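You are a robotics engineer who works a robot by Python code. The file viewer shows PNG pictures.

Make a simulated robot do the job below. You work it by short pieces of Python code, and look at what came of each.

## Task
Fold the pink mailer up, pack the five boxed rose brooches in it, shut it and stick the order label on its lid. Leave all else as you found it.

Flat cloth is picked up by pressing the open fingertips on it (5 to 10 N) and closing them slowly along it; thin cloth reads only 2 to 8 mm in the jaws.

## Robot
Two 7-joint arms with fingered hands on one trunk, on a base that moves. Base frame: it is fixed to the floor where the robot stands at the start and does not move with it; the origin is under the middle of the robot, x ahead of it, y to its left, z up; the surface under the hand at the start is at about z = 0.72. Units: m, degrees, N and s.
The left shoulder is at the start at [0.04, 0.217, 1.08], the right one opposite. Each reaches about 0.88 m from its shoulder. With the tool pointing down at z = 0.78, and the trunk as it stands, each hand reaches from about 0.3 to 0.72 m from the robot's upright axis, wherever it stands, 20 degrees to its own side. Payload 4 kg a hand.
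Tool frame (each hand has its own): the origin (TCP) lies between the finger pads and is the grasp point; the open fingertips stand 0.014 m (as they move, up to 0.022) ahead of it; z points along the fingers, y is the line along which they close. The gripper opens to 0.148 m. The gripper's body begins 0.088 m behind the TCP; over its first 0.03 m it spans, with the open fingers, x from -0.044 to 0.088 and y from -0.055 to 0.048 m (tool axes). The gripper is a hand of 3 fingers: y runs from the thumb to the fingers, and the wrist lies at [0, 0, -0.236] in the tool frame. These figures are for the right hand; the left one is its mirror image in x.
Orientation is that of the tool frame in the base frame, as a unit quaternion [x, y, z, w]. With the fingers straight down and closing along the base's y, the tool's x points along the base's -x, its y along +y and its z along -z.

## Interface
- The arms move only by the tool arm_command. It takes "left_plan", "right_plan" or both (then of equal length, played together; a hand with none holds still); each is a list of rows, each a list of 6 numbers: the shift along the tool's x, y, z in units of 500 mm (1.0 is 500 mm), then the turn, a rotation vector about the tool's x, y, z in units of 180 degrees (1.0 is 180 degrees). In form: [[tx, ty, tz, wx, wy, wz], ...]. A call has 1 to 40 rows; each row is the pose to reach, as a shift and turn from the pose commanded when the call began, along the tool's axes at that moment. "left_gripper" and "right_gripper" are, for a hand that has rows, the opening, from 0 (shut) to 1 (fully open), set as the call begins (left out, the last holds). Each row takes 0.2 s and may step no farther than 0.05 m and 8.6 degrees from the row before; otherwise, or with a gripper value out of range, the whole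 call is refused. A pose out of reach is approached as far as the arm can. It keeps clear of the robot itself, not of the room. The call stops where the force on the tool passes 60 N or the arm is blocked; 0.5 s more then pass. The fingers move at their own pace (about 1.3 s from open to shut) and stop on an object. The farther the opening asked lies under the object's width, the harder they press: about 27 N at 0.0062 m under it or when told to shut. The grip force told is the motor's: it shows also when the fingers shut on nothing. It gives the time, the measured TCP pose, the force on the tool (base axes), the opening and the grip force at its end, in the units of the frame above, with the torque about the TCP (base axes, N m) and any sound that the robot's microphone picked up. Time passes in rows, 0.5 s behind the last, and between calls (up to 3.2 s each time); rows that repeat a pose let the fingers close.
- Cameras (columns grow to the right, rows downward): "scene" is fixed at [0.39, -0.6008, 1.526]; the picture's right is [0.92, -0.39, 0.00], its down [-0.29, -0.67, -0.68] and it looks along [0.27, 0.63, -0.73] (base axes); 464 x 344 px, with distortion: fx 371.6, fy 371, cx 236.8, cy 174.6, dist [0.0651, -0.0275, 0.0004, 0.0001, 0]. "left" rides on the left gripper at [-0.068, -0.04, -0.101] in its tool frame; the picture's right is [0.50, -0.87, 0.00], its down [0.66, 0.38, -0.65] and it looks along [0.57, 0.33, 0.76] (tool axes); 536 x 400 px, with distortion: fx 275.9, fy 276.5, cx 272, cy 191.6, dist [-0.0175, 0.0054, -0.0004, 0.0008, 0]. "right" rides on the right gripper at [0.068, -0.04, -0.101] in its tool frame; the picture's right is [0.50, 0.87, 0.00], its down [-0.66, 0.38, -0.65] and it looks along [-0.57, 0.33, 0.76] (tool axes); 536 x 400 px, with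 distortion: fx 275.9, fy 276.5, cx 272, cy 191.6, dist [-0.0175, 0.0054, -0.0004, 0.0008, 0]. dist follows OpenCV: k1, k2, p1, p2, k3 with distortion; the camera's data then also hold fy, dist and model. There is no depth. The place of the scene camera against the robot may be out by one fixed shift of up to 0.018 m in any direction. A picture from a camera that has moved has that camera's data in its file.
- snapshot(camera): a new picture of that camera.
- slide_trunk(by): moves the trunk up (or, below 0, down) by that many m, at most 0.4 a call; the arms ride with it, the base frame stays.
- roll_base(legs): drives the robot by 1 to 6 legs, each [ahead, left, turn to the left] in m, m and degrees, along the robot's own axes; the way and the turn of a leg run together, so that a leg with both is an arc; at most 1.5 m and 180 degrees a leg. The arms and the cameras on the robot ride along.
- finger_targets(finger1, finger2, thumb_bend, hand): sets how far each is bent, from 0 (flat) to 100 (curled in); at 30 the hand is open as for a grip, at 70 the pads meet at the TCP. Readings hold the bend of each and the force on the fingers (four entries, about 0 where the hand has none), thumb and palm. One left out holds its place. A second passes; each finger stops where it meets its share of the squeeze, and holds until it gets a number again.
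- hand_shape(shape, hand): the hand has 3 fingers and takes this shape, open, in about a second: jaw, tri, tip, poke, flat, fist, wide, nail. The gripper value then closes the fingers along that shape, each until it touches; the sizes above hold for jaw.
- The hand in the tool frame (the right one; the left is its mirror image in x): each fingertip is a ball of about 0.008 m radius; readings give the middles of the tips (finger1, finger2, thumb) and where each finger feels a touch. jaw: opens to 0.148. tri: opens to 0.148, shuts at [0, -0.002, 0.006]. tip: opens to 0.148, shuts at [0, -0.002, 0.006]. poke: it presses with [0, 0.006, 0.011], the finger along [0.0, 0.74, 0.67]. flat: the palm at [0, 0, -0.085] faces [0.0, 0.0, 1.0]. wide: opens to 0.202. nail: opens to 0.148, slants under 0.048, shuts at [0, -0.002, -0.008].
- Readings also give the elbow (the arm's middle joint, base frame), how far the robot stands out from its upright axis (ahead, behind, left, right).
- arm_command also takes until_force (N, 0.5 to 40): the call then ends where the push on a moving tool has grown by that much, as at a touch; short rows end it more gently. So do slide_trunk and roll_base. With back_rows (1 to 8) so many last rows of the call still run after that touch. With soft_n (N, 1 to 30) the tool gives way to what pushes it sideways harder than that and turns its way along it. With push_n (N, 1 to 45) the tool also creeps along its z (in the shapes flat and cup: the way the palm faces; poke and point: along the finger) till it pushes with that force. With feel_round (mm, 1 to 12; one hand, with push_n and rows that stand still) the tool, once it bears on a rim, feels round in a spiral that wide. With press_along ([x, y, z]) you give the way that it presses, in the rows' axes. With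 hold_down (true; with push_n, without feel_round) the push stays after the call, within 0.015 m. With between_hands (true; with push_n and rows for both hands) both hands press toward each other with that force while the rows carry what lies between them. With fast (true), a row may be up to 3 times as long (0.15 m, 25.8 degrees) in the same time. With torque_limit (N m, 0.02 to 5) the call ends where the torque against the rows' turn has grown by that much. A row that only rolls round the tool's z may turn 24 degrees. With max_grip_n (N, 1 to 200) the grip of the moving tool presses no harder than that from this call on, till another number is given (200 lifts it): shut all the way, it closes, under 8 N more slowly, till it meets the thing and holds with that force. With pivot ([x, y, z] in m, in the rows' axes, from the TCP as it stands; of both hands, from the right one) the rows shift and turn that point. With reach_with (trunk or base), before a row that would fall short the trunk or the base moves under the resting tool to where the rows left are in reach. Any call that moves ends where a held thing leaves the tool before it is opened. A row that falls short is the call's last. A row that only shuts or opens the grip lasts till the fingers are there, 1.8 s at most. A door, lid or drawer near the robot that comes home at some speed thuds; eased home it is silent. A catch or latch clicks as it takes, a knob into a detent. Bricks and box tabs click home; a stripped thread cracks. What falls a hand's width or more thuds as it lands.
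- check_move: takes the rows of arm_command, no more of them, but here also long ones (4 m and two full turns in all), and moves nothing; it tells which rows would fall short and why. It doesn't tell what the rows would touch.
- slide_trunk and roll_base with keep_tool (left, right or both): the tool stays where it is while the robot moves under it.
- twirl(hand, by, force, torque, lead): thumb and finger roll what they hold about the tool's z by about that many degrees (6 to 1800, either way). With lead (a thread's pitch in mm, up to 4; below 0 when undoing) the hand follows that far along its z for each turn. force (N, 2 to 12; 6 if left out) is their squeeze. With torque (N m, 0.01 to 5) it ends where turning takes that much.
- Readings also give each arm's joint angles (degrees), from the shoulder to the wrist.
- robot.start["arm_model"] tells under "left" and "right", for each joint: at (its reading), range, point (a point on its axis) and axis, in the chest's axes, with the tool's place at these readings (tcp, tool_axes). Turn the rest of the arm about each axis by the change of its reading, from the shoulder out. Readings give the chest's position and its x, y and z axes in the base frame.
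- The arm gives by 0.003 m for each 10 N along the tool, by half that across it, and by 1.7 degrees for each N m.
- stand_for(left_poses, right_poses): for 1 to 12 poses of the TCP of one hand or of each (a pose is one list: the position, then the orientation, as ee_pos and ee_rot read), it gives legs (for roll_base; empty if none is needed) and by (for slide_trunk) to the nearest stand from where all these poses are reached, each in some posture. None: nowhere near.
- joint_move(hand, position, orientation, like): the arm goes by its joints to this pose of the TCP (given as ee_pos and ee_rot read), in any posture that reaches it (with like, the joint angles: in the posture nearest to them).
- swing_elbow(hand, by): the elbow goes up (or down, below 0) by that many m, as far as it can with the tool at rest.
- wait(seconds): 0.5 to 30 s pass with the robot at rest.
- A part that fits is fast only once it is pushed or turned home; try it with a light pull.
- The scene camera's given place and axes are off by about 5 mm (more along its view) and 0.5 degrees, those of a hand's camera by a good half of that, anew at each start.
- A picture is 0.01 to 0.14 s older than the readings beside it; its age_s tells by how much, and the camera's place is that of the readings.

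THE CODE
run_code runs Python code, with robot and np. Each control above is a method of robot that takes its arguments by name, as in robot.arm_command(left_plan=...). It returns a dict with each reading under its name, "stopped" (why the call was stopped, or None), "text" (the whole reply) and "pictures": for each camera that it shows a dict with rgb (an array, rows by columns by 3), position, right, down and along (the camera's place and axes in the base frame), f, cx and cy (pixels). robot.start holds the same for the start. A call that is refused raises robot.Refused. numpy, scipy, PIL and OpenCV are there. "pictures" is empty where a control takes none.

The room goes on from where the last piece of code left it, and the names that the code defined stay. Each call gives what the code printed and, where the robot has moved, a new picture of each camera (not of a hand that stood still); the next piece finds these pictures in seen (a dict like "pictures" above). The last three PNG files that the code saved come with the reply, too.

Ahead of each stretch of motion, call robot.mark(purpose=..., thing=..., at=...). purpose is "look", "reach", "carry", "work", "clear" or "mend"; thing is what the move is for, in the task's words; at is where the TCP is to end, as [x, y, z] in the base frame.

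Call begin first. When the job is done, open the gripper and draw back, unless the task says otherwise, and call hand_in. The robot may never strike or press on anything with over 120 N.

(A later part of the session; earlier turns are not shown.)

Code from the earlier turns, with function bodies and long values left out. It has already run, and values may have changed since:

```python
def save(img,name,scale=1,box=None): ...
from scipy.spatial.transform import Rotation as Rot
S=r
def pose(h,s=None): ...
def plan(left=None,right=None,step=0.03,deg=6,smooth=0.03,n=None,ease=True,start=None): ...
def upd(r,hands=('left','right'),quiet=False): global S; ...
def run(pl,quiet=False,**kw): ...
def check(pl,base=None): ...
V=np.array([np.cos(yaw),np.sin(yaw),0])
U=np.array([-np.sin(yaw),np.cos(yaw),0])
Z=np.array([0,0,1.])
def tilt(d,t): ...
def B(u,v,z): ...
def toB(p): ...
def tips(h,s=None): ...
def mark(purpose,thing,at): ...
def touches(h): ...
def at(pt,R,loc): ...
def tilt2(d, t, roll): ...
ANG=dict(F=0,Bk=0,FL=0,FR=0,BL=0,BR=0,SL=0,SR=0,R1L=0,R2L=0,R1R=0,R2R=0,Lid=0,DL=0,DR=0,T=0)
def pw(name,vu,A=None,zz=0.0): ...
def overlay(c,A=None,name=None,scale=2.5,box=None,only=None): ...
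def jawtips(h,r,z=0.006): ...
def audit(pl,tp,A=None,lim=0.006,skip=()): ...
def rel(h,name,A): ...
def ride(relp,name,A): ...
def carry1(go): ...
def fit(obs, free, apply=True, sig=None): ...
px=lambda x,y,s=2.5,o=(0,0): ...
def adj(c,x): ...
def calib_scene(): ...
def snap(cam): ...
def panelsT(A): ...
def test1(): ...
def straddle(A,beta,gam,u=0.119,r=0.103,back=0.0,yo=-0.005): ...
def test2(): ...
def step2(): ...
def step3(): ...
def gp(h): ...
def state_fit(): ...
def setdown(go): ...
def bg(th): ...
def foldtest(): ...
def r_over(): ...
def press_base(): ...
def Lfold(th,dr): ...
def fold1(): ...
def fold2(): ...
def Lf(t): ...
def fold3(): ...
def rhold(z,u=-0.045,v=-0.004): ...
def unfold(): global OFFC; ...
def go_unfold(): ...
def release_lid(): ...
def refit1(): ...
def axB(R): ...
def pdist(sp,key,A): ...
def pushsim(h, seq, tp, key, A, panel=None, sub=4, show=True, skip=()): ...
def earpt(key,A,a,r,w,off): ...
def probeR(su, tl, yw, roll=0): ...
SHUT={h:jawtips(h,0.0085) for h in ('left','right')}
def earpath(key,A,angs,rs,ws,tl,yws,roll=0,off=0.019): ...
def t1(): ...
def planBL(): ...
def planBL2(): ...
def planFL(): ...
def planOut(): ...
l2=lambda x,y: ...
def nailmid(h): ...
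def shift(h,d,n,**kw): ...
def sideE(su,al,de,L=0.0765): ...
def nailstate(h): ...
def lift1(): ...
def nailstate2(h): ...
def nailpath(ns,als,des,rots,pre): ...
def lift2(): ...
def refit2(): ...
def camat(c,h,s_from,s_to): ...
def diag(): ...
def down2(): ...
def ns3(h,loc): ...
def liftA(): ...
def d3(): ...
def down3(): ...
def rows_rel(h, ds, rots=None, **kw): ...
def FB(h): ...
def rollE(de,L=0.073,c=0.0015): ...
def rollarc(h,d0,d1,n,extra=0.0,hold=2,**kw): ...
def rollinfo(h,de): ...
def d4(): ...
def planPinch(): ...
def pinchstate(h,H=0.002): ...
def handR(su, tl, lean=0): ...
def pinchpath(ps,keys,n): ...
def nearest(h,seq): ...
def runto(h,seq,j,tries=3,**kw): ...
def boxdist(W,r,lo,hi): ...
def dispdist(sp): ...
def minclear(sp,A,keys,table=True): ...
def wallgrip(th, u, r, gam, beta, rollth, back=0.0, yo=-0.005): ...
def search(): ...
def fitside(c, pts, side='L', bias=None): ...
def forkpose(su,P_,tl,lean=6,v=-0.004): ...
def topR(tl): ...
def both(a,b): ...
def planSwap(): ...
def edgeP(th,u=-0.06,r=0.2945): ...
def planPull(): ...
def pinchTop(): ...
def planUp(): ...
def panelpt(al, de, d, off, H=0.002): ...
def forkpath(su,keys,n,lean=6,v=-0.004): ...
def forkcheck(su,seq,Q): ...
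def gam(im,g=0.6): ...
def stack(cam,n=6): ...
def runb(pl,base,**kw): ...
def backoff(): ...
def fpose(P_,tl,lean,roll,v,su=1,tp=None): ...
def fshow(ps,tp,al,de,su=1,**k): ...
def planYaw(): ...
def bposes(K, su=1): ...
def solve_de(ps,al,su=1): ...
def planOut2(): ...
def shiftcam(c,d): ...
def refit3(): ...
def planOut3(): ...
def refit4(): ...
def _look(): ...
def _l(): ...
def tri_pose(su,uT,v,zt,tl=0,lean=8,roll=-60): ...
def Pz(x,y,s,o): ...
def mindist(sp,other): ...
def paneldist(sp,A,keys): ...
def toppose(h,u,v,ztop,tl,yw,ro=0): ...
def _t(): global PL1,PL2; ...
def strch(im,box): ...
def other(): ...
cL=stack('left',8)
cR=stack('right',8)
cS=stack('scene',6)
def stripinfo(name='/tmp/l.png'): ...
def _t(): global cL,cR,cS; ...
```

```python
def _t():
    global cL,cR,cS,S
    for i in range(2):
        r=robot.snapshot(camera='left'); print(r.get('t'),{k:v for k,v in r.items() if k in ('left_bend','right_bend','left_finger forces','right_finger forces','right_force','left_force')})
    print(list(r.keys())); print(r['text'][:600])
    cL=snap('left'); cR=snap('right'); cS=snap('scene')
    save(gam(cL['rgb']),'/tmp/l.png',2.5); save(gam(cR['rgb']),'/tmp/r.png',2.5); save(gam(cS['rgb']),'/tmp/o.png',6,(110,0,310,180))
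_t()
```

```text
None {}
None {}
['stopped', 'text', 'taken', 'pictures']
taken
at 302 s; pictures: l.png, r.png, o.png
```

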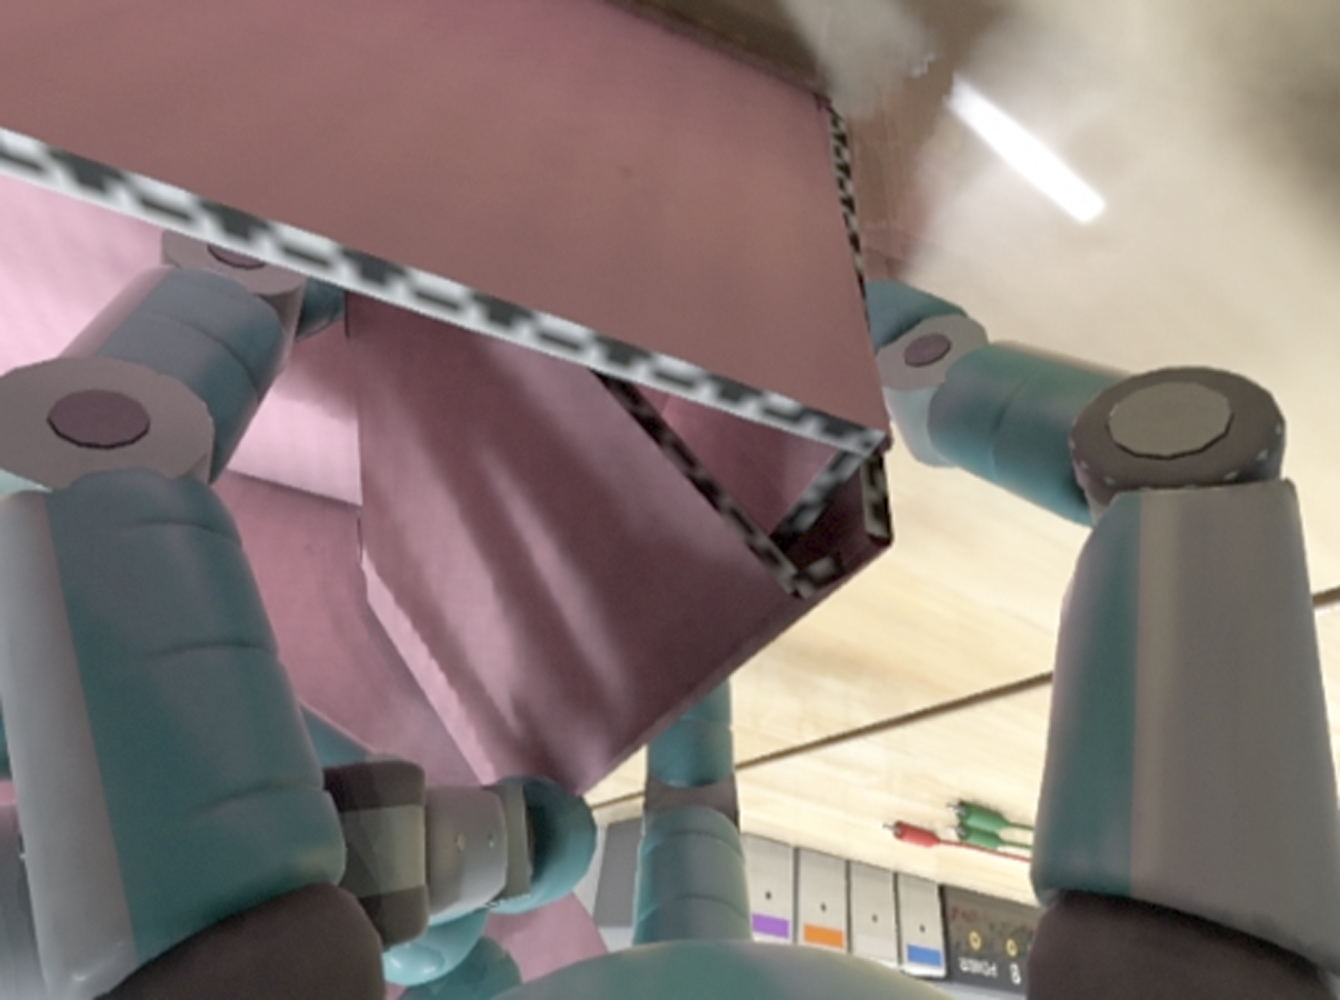

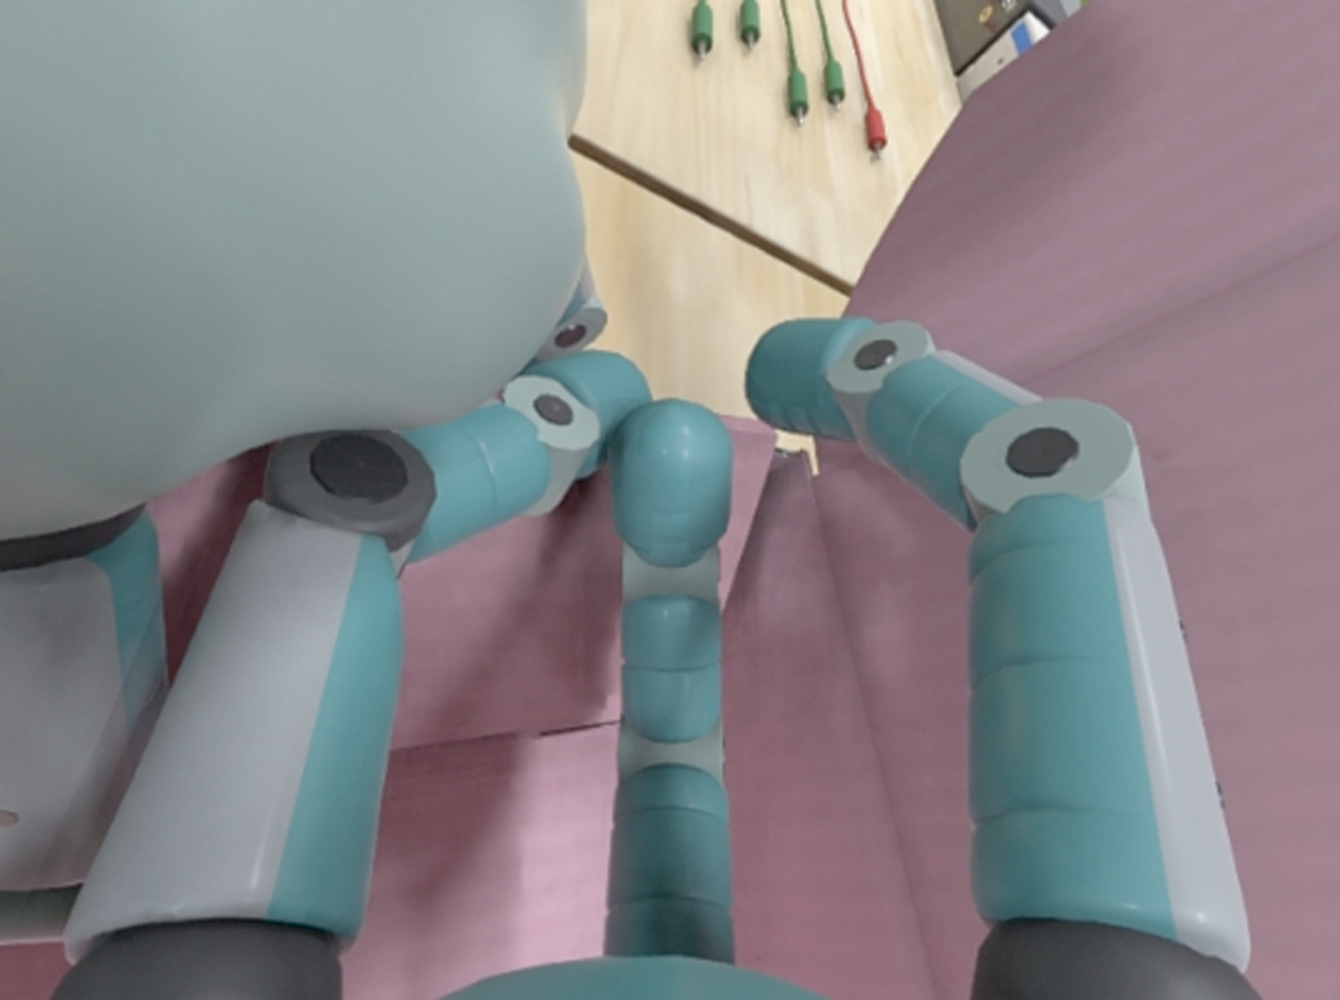

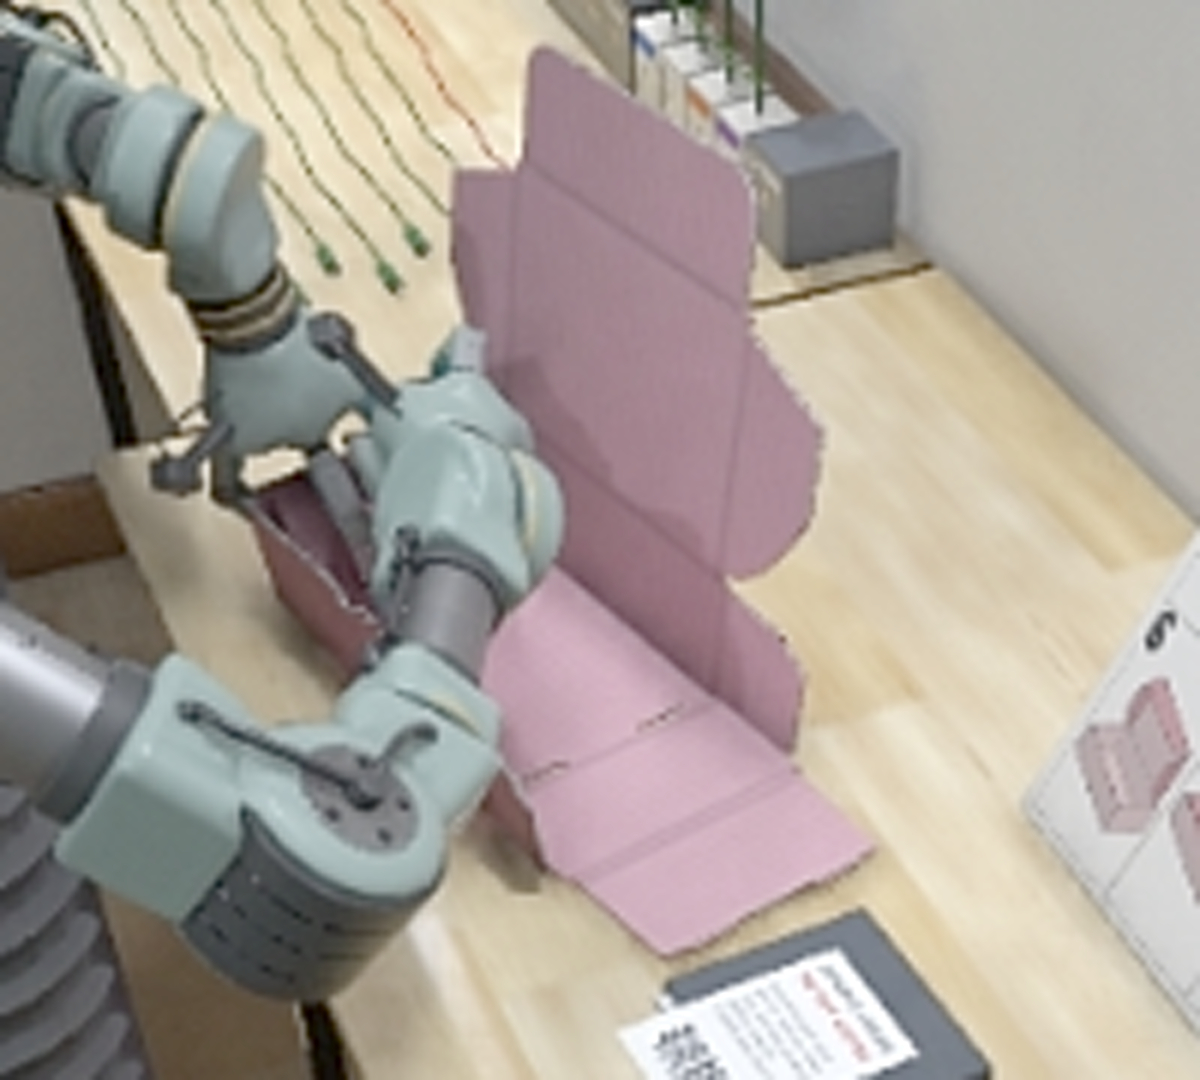

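```python
def _t():
    a=lambda x,y:Pz(x,y,2.5,(0,0)); s=lambda x,y:Pz(x,y,6,(110,0))
    c=cL
    ANG.update(R1L=50,R2L=75)
    obs=[(c,a(803,572),'R2L',(-0.074,0.2015),0),(c,a(590,370),'R2L',[(-0.074,0.2015),(-0.071,0.275)],-0.0018),
         (c,a(865,535),'SL',(-0.077,0.1955),0),(c,a(868,455),'F',(-0.152,0.1185),0),
         (c,a(0,172),'F',[(-0.152,0.1185),(-0.152,0.014)],0),
         (c,a(230,472),'base',[(0.0765,0.1),(0.0765,-0.1)],0),(c,a(358,503),'base',[(0.0765,0.1),(0.0765,-0.1)],0),
         (c,a(362,565),'R2L',(0.071,0.275),-0.0018),
         (c,a(620,770),'SL',[(-0.077,0.1955),(0.077,0.1955)],-0.0018),
         (cR,a(400,748),'R2L',[(-0.07,0.275),(0.07,0.275)],-0.0018),(cR,a(530,732),'R2L',[(-0.07,0.275),(0.07,0.275)],-0.0018),
         (cR,a(770,424),'SL',[(-0.077,0.1955),(0.077,0.1955)],-0.0018),
         (cR,a(815,473),'Bk',(0.1523,0.111),0),(cR,a(920,900),'Bk',[(0.1523,0.111),(0.1523,-0.111)],0)]
    sc=[(cS,s(665,955),'R2R',(-0.071,-0.275)),(cS,s(875,850),'R2R',(0.071,-0.275)),(cS,s(660,717),'base',(0.0405,-0.116)),(cS,s(547,772),'base',(-0.0405,-0.116)),
         (cS,s(822,430),'DR',(0.273,-0.176)),(cS,s(750,308),'Lid',(0.302,-0.108)),(cS,s(522,165),'Lid',(0.302,0.108))]
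    fit(obs+sc*4,['x','y','yaw','F','Bk','Lid','SL','R1L','R2L'])
    overlay(dict(cL,rgb=gam(cL['rgb'])),ANG,'/tmp/l.png',2.5,only=('F','SL','R1L','R2L','Bk','base','FL'))
    overlay(cS,ANG,'/tmp/o.png',6,(110,0,310,180))
    print(toB(tips('left')).round(4).tolist(),toB(tips('right')).round(4).tolist())
    print(toB(pw('R2L',[(0.04,0.278),(0.04,0.2015)],ANG,-0.0009)).round(4))
_t()
```

```text
fit [0.6614 0.4542] 13.06 {'F': 83.0, 'Bk': 83.3, 'Lid': -3.4, 'SL': 87.3, 'R1L': 65.0, 'R2L': 69.2} res [-5.3 -3.3 -1.3 -0.4  0.4 -2.1  0.9 -2.5 -1.5  0.1 -2.4 12.3 -3.1  5.4
  5.8  8.   0.5 -4.7  0.7 -3.2  1.9 -1.3  1.4 -0.9  1.3 -2.4  1.  -0.3
  0.5 -0.1  1.9  0.5 -1.9 -3.2  1.9 -1.3  1.4 -0.9  1.3 -2.4  1.  -0.3
  0.5 -0.1  1.9  0.5 -1.9 -3.2  1.9 -1.3  1.4 -0.9  1.3 -2.4  1.  -0.3
  0.5 -0.1  1.9  0.5 -1.9 -3.2  1.9 -1.3  1.4 -0.9  1.3 -2.4  1.  -0.3
  0.5 -0.1  1.9  0.5 -1.9]
[[0.0347, -0.0378, 0.0225], [0.132, 0.0081, 0.027], [0.1409, -0.0493, 0.0134]] [[0.1127, 0.0482, 0.1067], [0.0998, 0.0256, 0.0995], [0.1148, 0.0202, 0.0854]]
[[0.0608 0.04   0.0277]
 [0.1181 0.04   0.0784]]
at 302 s; pictures: l.png, o.png
```

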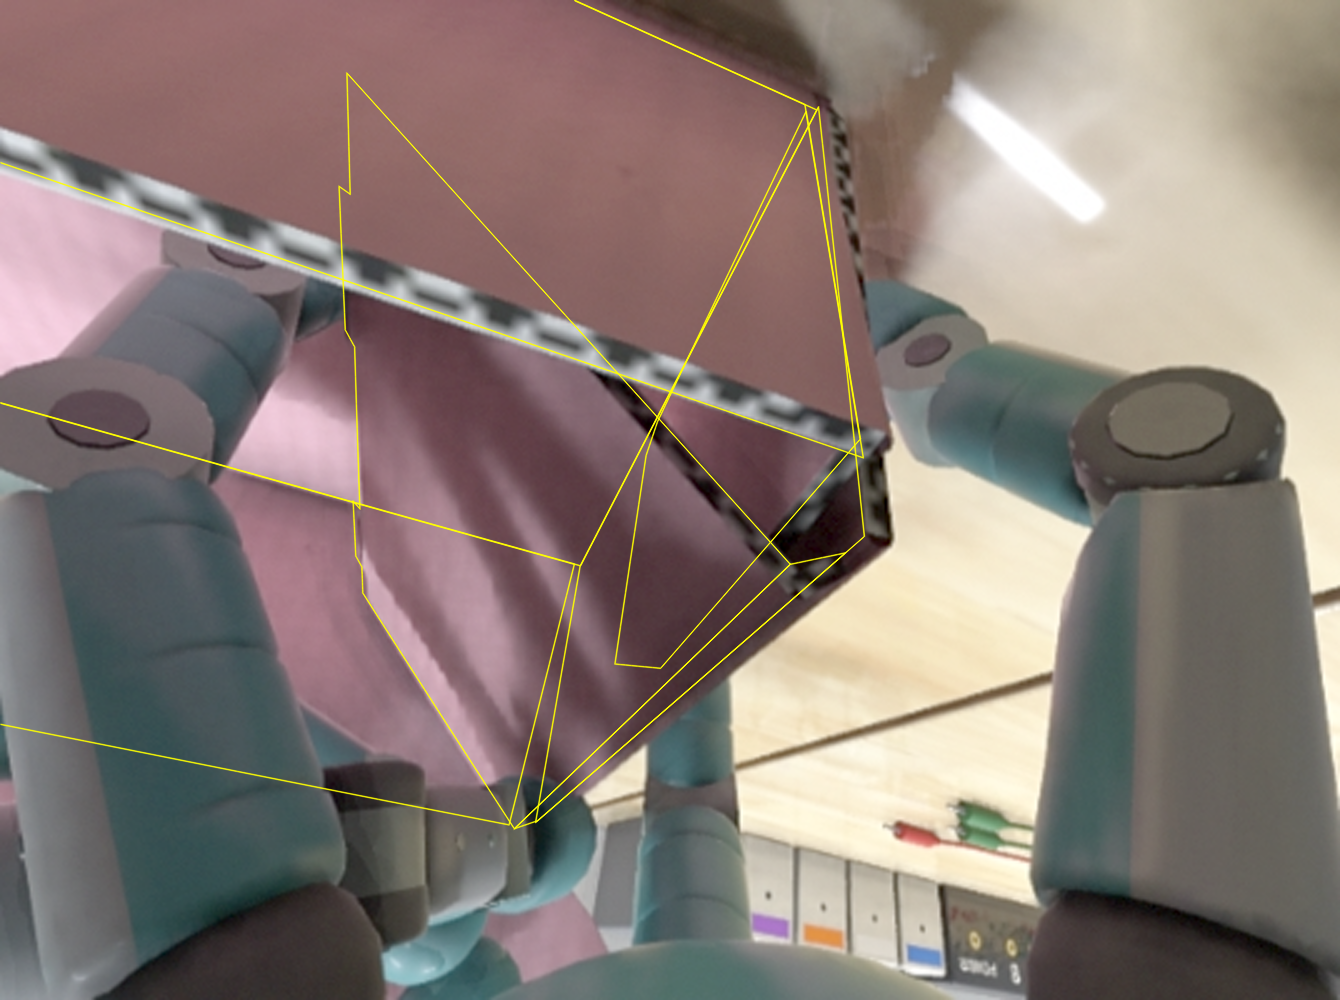

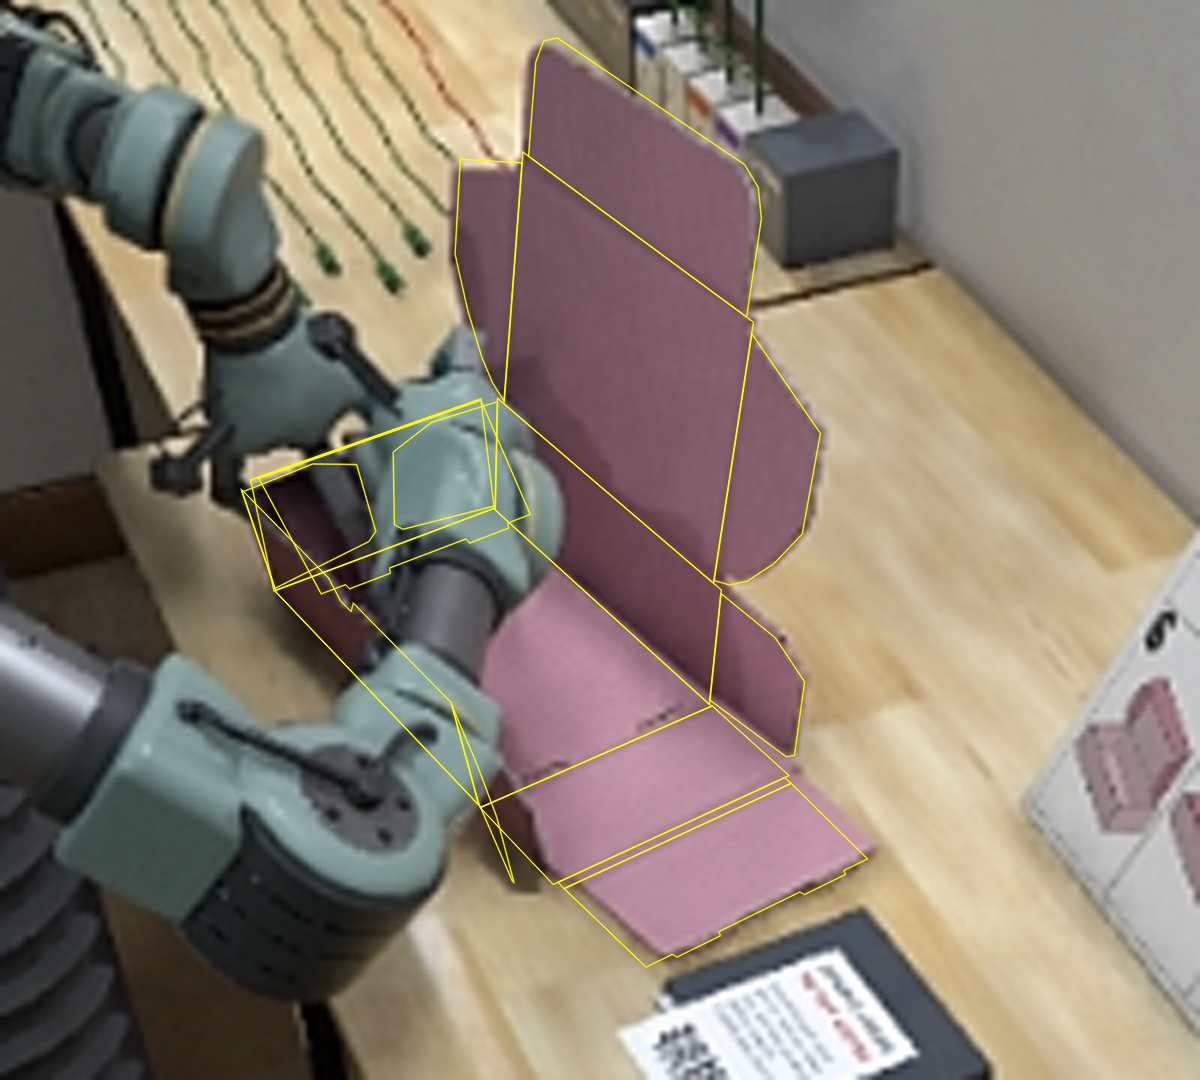

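```python
RT=0.036
def presspose(su,u,v,ztop,lean=0):
    # two fingers on the wall's top, thumb outside
    h='left' if su>0 else 'right'; R=Rot.from_rotvec(U*np.radians(-lean))*tilt(-su*U,0)
    return at(B(su*u,v,ztop+0.008),R,(0,0.5*RT,0.006))
def pushpose(su,phi,d,tl,yw,v,hinge=(0.117,0.077),off=0.001,ro=0):
    # far hand's shut tips on the inner wall's face; phi: wall's angle from upright
    h='right' if su>0 else 'left'; R=probeR(-su,tl,yw,ro); W=R.apply(SHUT[h]); a=np.radians(phi)
    e=-su*U*np.sin(a)-Z*np.cos(a); n=-su*U*np.cos(a)+Z*np.sin(a); k=(W@n).argmin()
    return (B(su*hinge[0],v,hinge[1])+d*e+(0.009+off)*n-W[k],R)
def Aphi(sd,phi):
    A=dict(ANG); tot=180+90-A['S'+sd]-phi; A['R1'+sd]=min(75,tot/2); A['R2'+sd]=tot-A['R1'+sd]; return A
def _t():
    global PL1,PL2,PL3
    pL,RL=pose('left'); pR,RR=pose('right')
    r1=[(pR+Z*0.012-U*0.004,RR),(pR+Z*0.022-U*0.10+V*0.005,probeR(-1,56,-18))]
    a=plan(right=r1,step=0.018,deg=5,smooth=0.01)['right']
    b=plan(left=[(pL-U*0.003+Z*0.015,RL),(pL+Z*0.10+U*0.02,Rot.from_rotvec(U*np.radians(-6))*tilt2(-U,0,-50))],step=0.018,deg=6,smooth=0.01)['left']
    PL1=both([(pL,RL)]*3+b,a)
    audit(PL1,{'right':SHUT['right']},ANG,0.006)
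    st={h:PL1[h][-1] for h in PL1}
    e=presspose(1,0.1175,-0.002,0.081+0.006,4)
    PL2=plan(left=[(e[0]+Z*0.03,Rot.from_rotvec(U*np.radians(-5))*tilt2(-U,0,-15)),e],right=[pushpose(1,45,0.056,50,-16,0.004,off=0.022)],step=0.02,deg=8,start=st)
    audit(PL2,{'right':SHUT['right'],'left':jawtips('left',RT)},ANG,0.008)
    seq=[pushpose(1,ph,0.056,50,-16,0.004) for ph in np.linspace(45,0,8)]
    e2=(e[0]-Z*0.008,e[1])
    audit(both([e2],seq),{'right':SHUT['right'],'left':jawtips('left',RT)},lambda i:Aphi('L',np.linspace(45,0,8)[i]),0.008,skip=('R1L','SL','FL','BL'))
    check({h:PL1[h]+PL2[h]+(seq if h=='right' else [e2]*8) for h in PL1})
_t()
```

```text
audit 9 rows:
  0 l: f2-tip:SL=0 f2-mid:SL=1 f2-tip:BL=4 f1-prox:other th-prox=10 | r: th-prox:other f1-prox=10
  1 l: f2-tip:SL=0 f2-mid:SL=1 f2-tip:BL=4 f1-prox:other th-prox=17 | r: th-prox:other f1-prox=17
  2 l: f2-tip:SL=0 f2-mid:SL=1 f2-tip:BL=4 f1-prox:other th-prox=31 | r: th-prox:other f1-prox=31
  3 l: f2-tip:SL=-2 f2-mid:SL=-1 f2-tip:BL=2 f2-mid:R1L=2 f2-mid:BL=5 | r: 
  4 l: f2-tip:SL=-0 f2-mid:SL=1 f2-tip:R1L=1 f2-mid:R1L=2 f2-tip:BL=5 | r: 
  5 l: f2-tip:SL=4 f2-tip:R1L=5 | r: 
audit 7 rows:
  6 l: f1-tip:R1L=5 f1-tip:R2L=5 | r: 
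audit 8 rows:
  0 l: f1-tip:R2L=-3 f2-tip:R2L=2 | r: th-tip:R2L=1 f2-tip:R2L=3 f1-tip:R2L=4
  1 l: f1-tip:R2L=-2 f2-tip:R2L=2 f1-prox:other cam=38 | r: th-tip:R2L=1 f1-tip:R2L=3 f2-tip:R2L=4 cam:other f1-prox=38
  2 l: f1-tip:R2L=-2 f2-tip:R2L=3 f1-prox:other cam=33 | r: th-tip:R2L=1 f1-tip:R2L=2 f2-tip:R2L=5 cam:other f1-prox=33
  3 l: f1-tip:R2L=-2 f2-tip:R2L=3 f1-prox:other cam=27 | r: th-tip:R2L=1 f1-tip:R2L=2 f2-tip:R2L=6 cam:other f1-prox=27
  4 l: f1-tip:R2L=-2 f2-tip:R2L=3 f1-prox:other cam=23 | r: f1-tip:R2L=1 th-tip:R2L=1 f2-tip:R2L=7 f2-tip:base=8 cam:other f1-prox=23
  5 l: f1-tip:R2L=-2 f2-tip:R2L=3 f1-prox:other cam=17 | r: f1-tip:R2L=1 th-tip:R2L=2 f2-tip:base=5 f2-tip:table=7 cam:other f1-prox=17
  6 l: f1-tip:R2L=-1 f2-tip:R2L=3 f1-prox:other cam=11 | r: f1-tip:R2L=1 f2-tip:base=3 th-tip:R2L=3 f2-tip:table=5 th-tip:base=7 cam:other f1-prox=11
  7 l: f1-tip:R2L=-1 f2-tip:R2L=3 f1-prox:other cam=5 | r: f1-tip:R2L=1 f2-tip:base=1 f2-tip:table=3 th-tip:R2L=4 cam:other f1-prox=5 th-tip:base=5 th-tip:table=7 palm:F=8
every row is in reach
left fingertips at the last pose, as now bent (base frame): [[0.582, 0.543, 0.804], [0.663, 0.578, 0.81], [0.622, 0.62, 0.808]]
right fingertips at the last pose, as now bent (base frame): [[0.646, 0.567, 0.752], [0.63, 0.544, 0.753], [0.625, 0.552, 0.733]]
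at 302 s; pictures: scene
```

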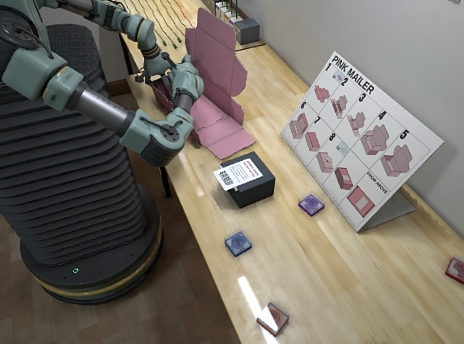

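```python
def _t():
    global PL1,PL2,PL3
    pL,RL=pose('left'); pR,RR=pose('right')
    r1=[(pR+Z*0.012-U*0.004,RR),(pR+Z*0.022-U*0.10+V*0.002,probeR(-1,56,-14))]
    a=plan(right=r1,step=0.018,deg=5,smooth=0.01)['right']
    b=plan(left=[(pL+U*0.002+Z*0.015,RL),(pL+Z*0.10+U*0.022,Rot.from_rotvec(U*np.radians(-6))*tilt2(-U,0,-50))],step=0.018,deg=6,smooth=0.01)['left']
    PL1=both([(pL,RL)]*3+b,a)
    e=presspose(1,0.1175,-0.002,0.081-0.002,0)
    seq=[pushpose(1,ph,0.05,54,-11,0.018) for ph in np.linspace(45,0,4)]
    audit(both([e],seq),{'right':SHUT['right'],'left':jawtips('left',RT)},lambda i:Aphi('L',np.linspace(45,0,4)[i]),0.014,skip=('R1L','SL','FL','BL'))
    mark('mend','left inner wall of the pink mailer',e[0])
    run(PL1,right_gripper=0.0,max_grip_n=18)
    global cL,cR,cS
    cL=stack('left',3); cR=stack('right',3); cS=stack('scene',3)
    overlay(dict(cL,rgb=gam(cL['rgb'])),ANG,'/tmp/l.png',2.5,only=('F','SL','R1L','R2L','Bk','base'))
    overlay(dict(cR,rgb=gam(cR['rgb'])),ANG,'/tmp/r.png',2.5,only=('F','SL','R1L','R2L','Bk','base'))
_t()
```

```text
audit 4 rows:
  0 l: f1-tip:R2L=-0 f2-tip:R2L=-0 f2-tip:other f1-tip=34 | r: th-tip:R2L=1 f2-tip:R2L=1 f1-tip:R2L=4 f1-tip:other f2-tip=34
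  1 l: f1-tip:R2L=0 f2-tip:R2L=0 f2-tip:other f1-mid=31 | r: th-tip:R2L=1 f1-tip:R2L=2 f2-tip:R2L=4 f1-mid:other f2-tip=31
  2 l: f1-tip:R2L=1 f2-tip:R2L=1 f2-tip:other f1-prox=27 | r: f1-tip:R2L=1 th-tip:R2L=2 f2-tip:R2L=6 f2-tip:base=11 f2-tip:table=13 f1-prox:other f2-tip=27
  3 l: f2-tip:R2L=1 f1-tip:R2L=1 f2-tip:other f1-prox=16 | r: f1-tip:R2L=1 th-tip:R2L=4 f2-tip:base=7 f2-tip:table=8 f2-tip:R2L=10 th-tip:base=11 f2-prox:base=11 f2-mid:base=12 f1-mid:R2L=13 th-tip:table=13 f2-prox:table=13 f1-prox:other f2-tip=16
t 304.3 stopped: None {}
  left pos [0.6066, 0.5897, 0.8473] F [-0.3, -0.2, 0.1] M [-0.06, 0.09, -0.03] w 0.0784 gf 4.0 ff [4.4, 0.5, 0.0, 0.0, 2.7, 0.0] q [69.5, 30.7, -72.9, 123.6, 122.1, -134.1, 110.0]
  right pos [0.696, 0.4662, 0.83] F [-0.7, 0.9, -0.2] M [0.04, 0.0, 0.0] w 0.0 gf 17.4 ff [0.0, 0.0, 0.0, 0.1, 0.0, 0.0] q [60.7, 36.7, -73.9, 94.3, 121.7, -55.0, 44.7]
   | left_touch: [[-0.0519, 0.0218, -0.0624], [0.0237, 0.0204, 0.0056], [-0.0052, -0.0319, 0.006]]
   | left joints allow a turn about the tool's z of: [300.0, -70.0]
   | right joints allow a turn about the tool's z of: [160.0, -230.0]
at 304 s; pictures: scene, right, left, l.png, r.png
```

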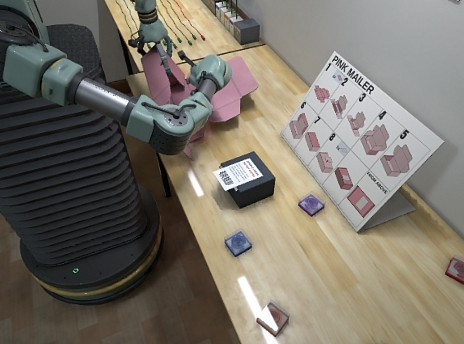

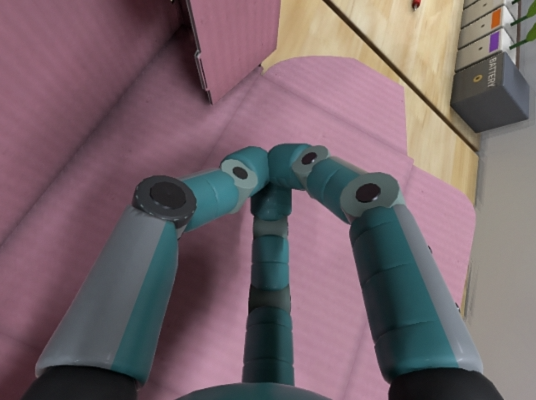

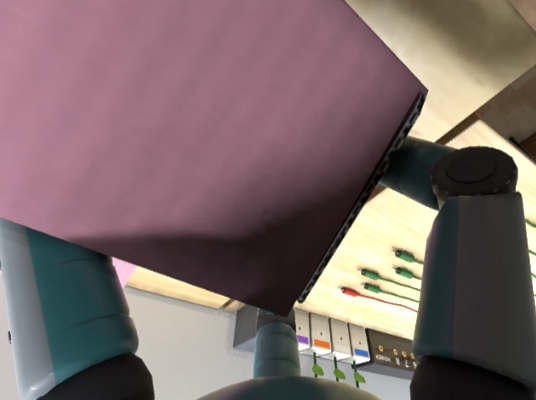

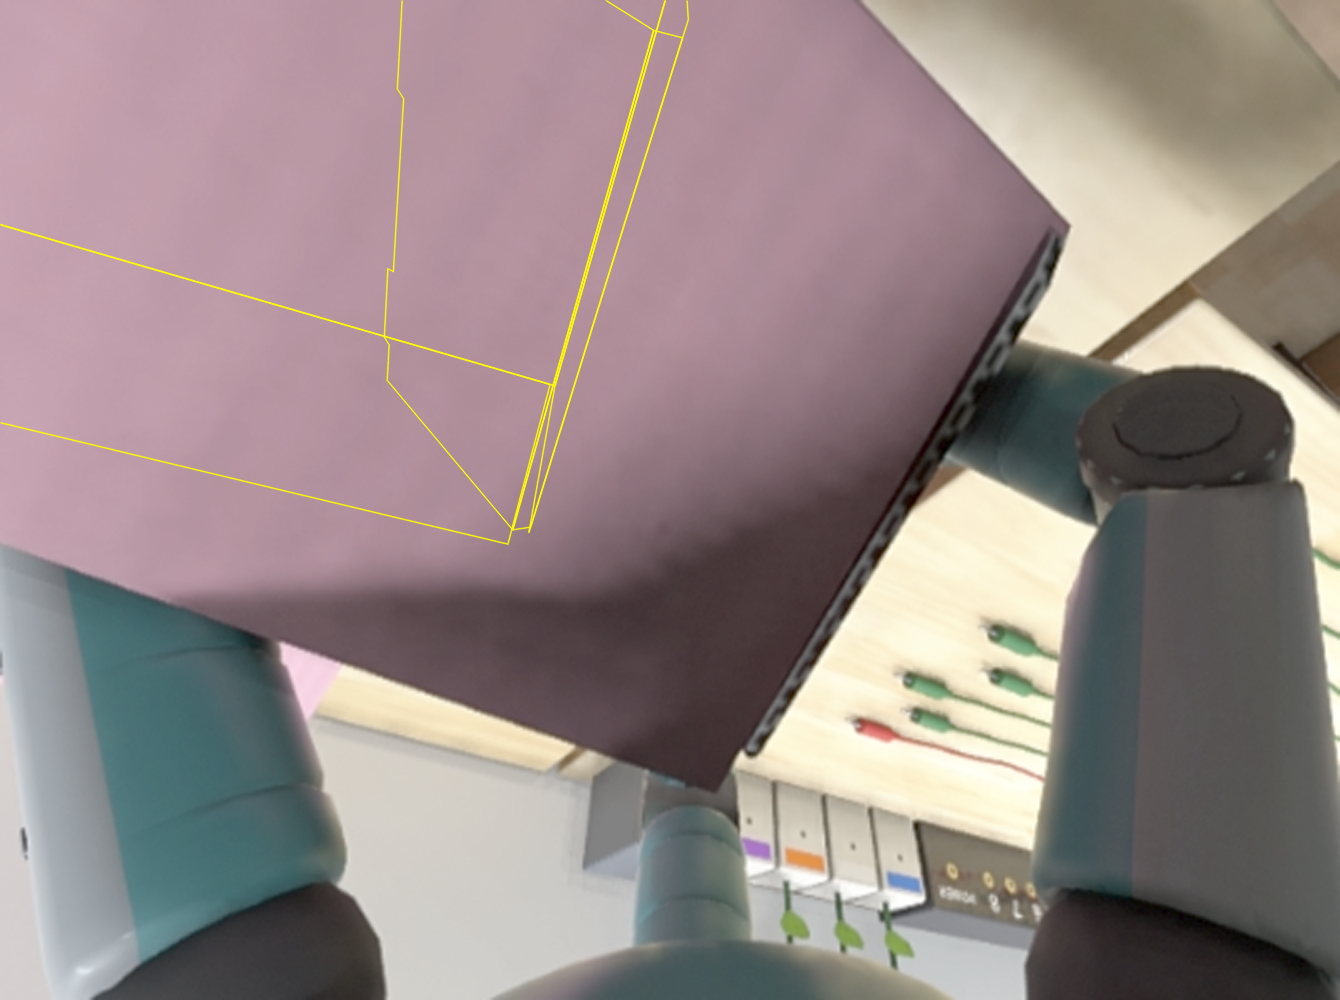

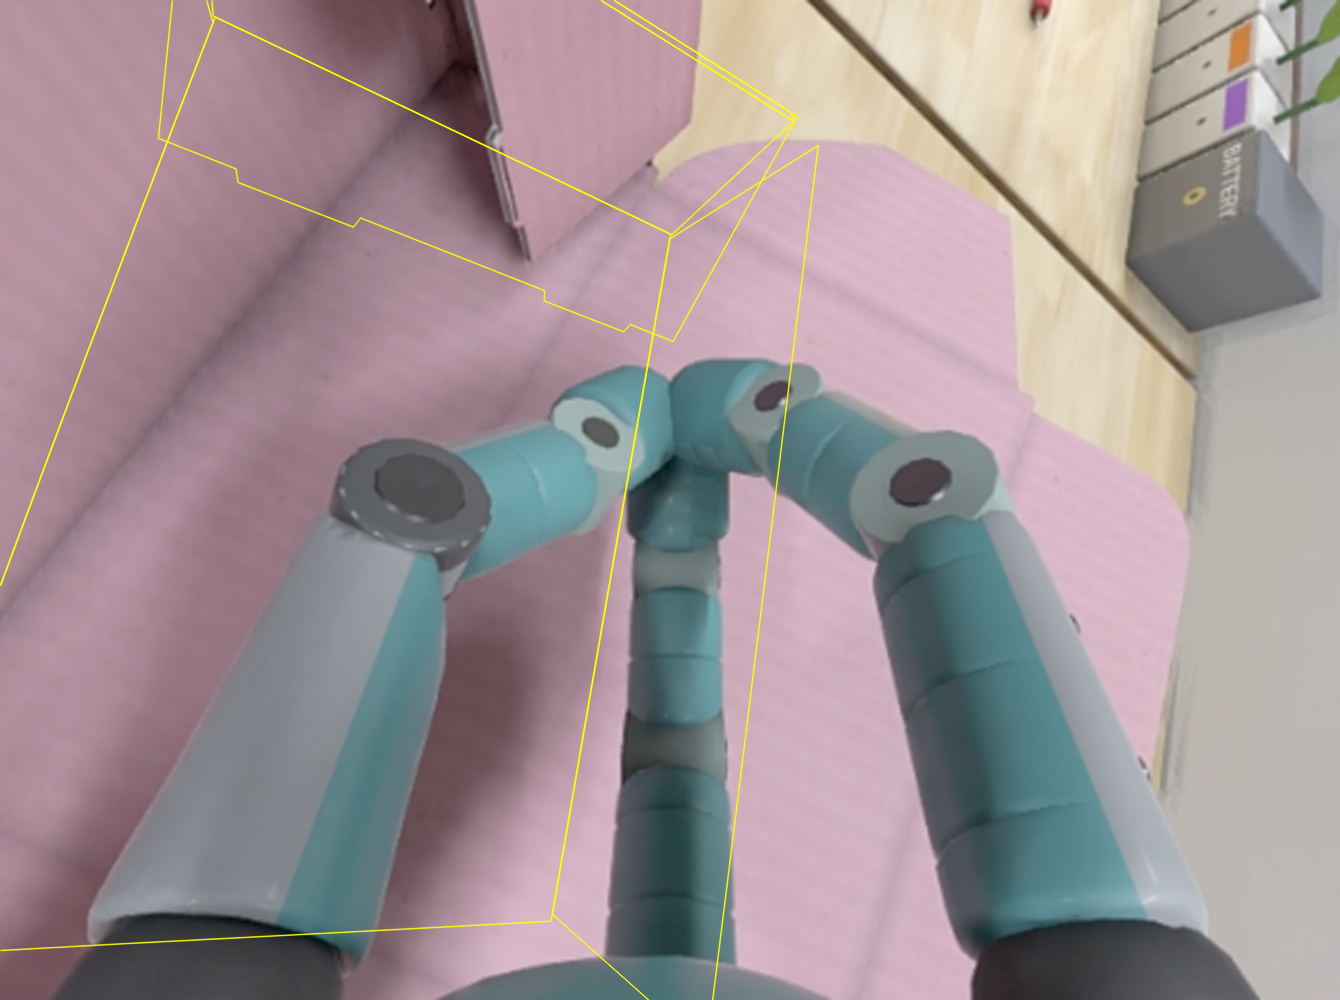

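```python
save(gam(cS['rgb']),'/tmp/o.png',6,(110,0,330,190))
print(S['left_bend'],S['left_fingertips'],toB(tips('left')).round(4).tolist(),touches('left'),S['left_gripper_width'])
print(toB(tips('right')).round(4).tolist())
save(gam(cR['rgb']),'/tmp/r.png',2.5)
```

```text
[36.0, 55.0, 56.0] [[-0.0602, 0.0359, 0.0075], [0.0303, 0.0172, 0.0064], [0.0003, -0.0353, 0.0056]] [[0.0752, -0.0333, 0.1167], [0.1564, 0.0104, 0.1222], [0.1673, -0.0488, 0.117]] [array([ 0.0906, -0.0458,  0.1857]), array([0.1493, 0.0085, 0.1228]), array([ 0.1609, -0.0497,  0.1165])] 0.0784
[[0.0121, 0.0404, 0.1106], [0.0052, 0.0414, 0.1011], [0.01, 0.0319, 0.1037]]
at 304 s; pictures: o.png, r.png
```

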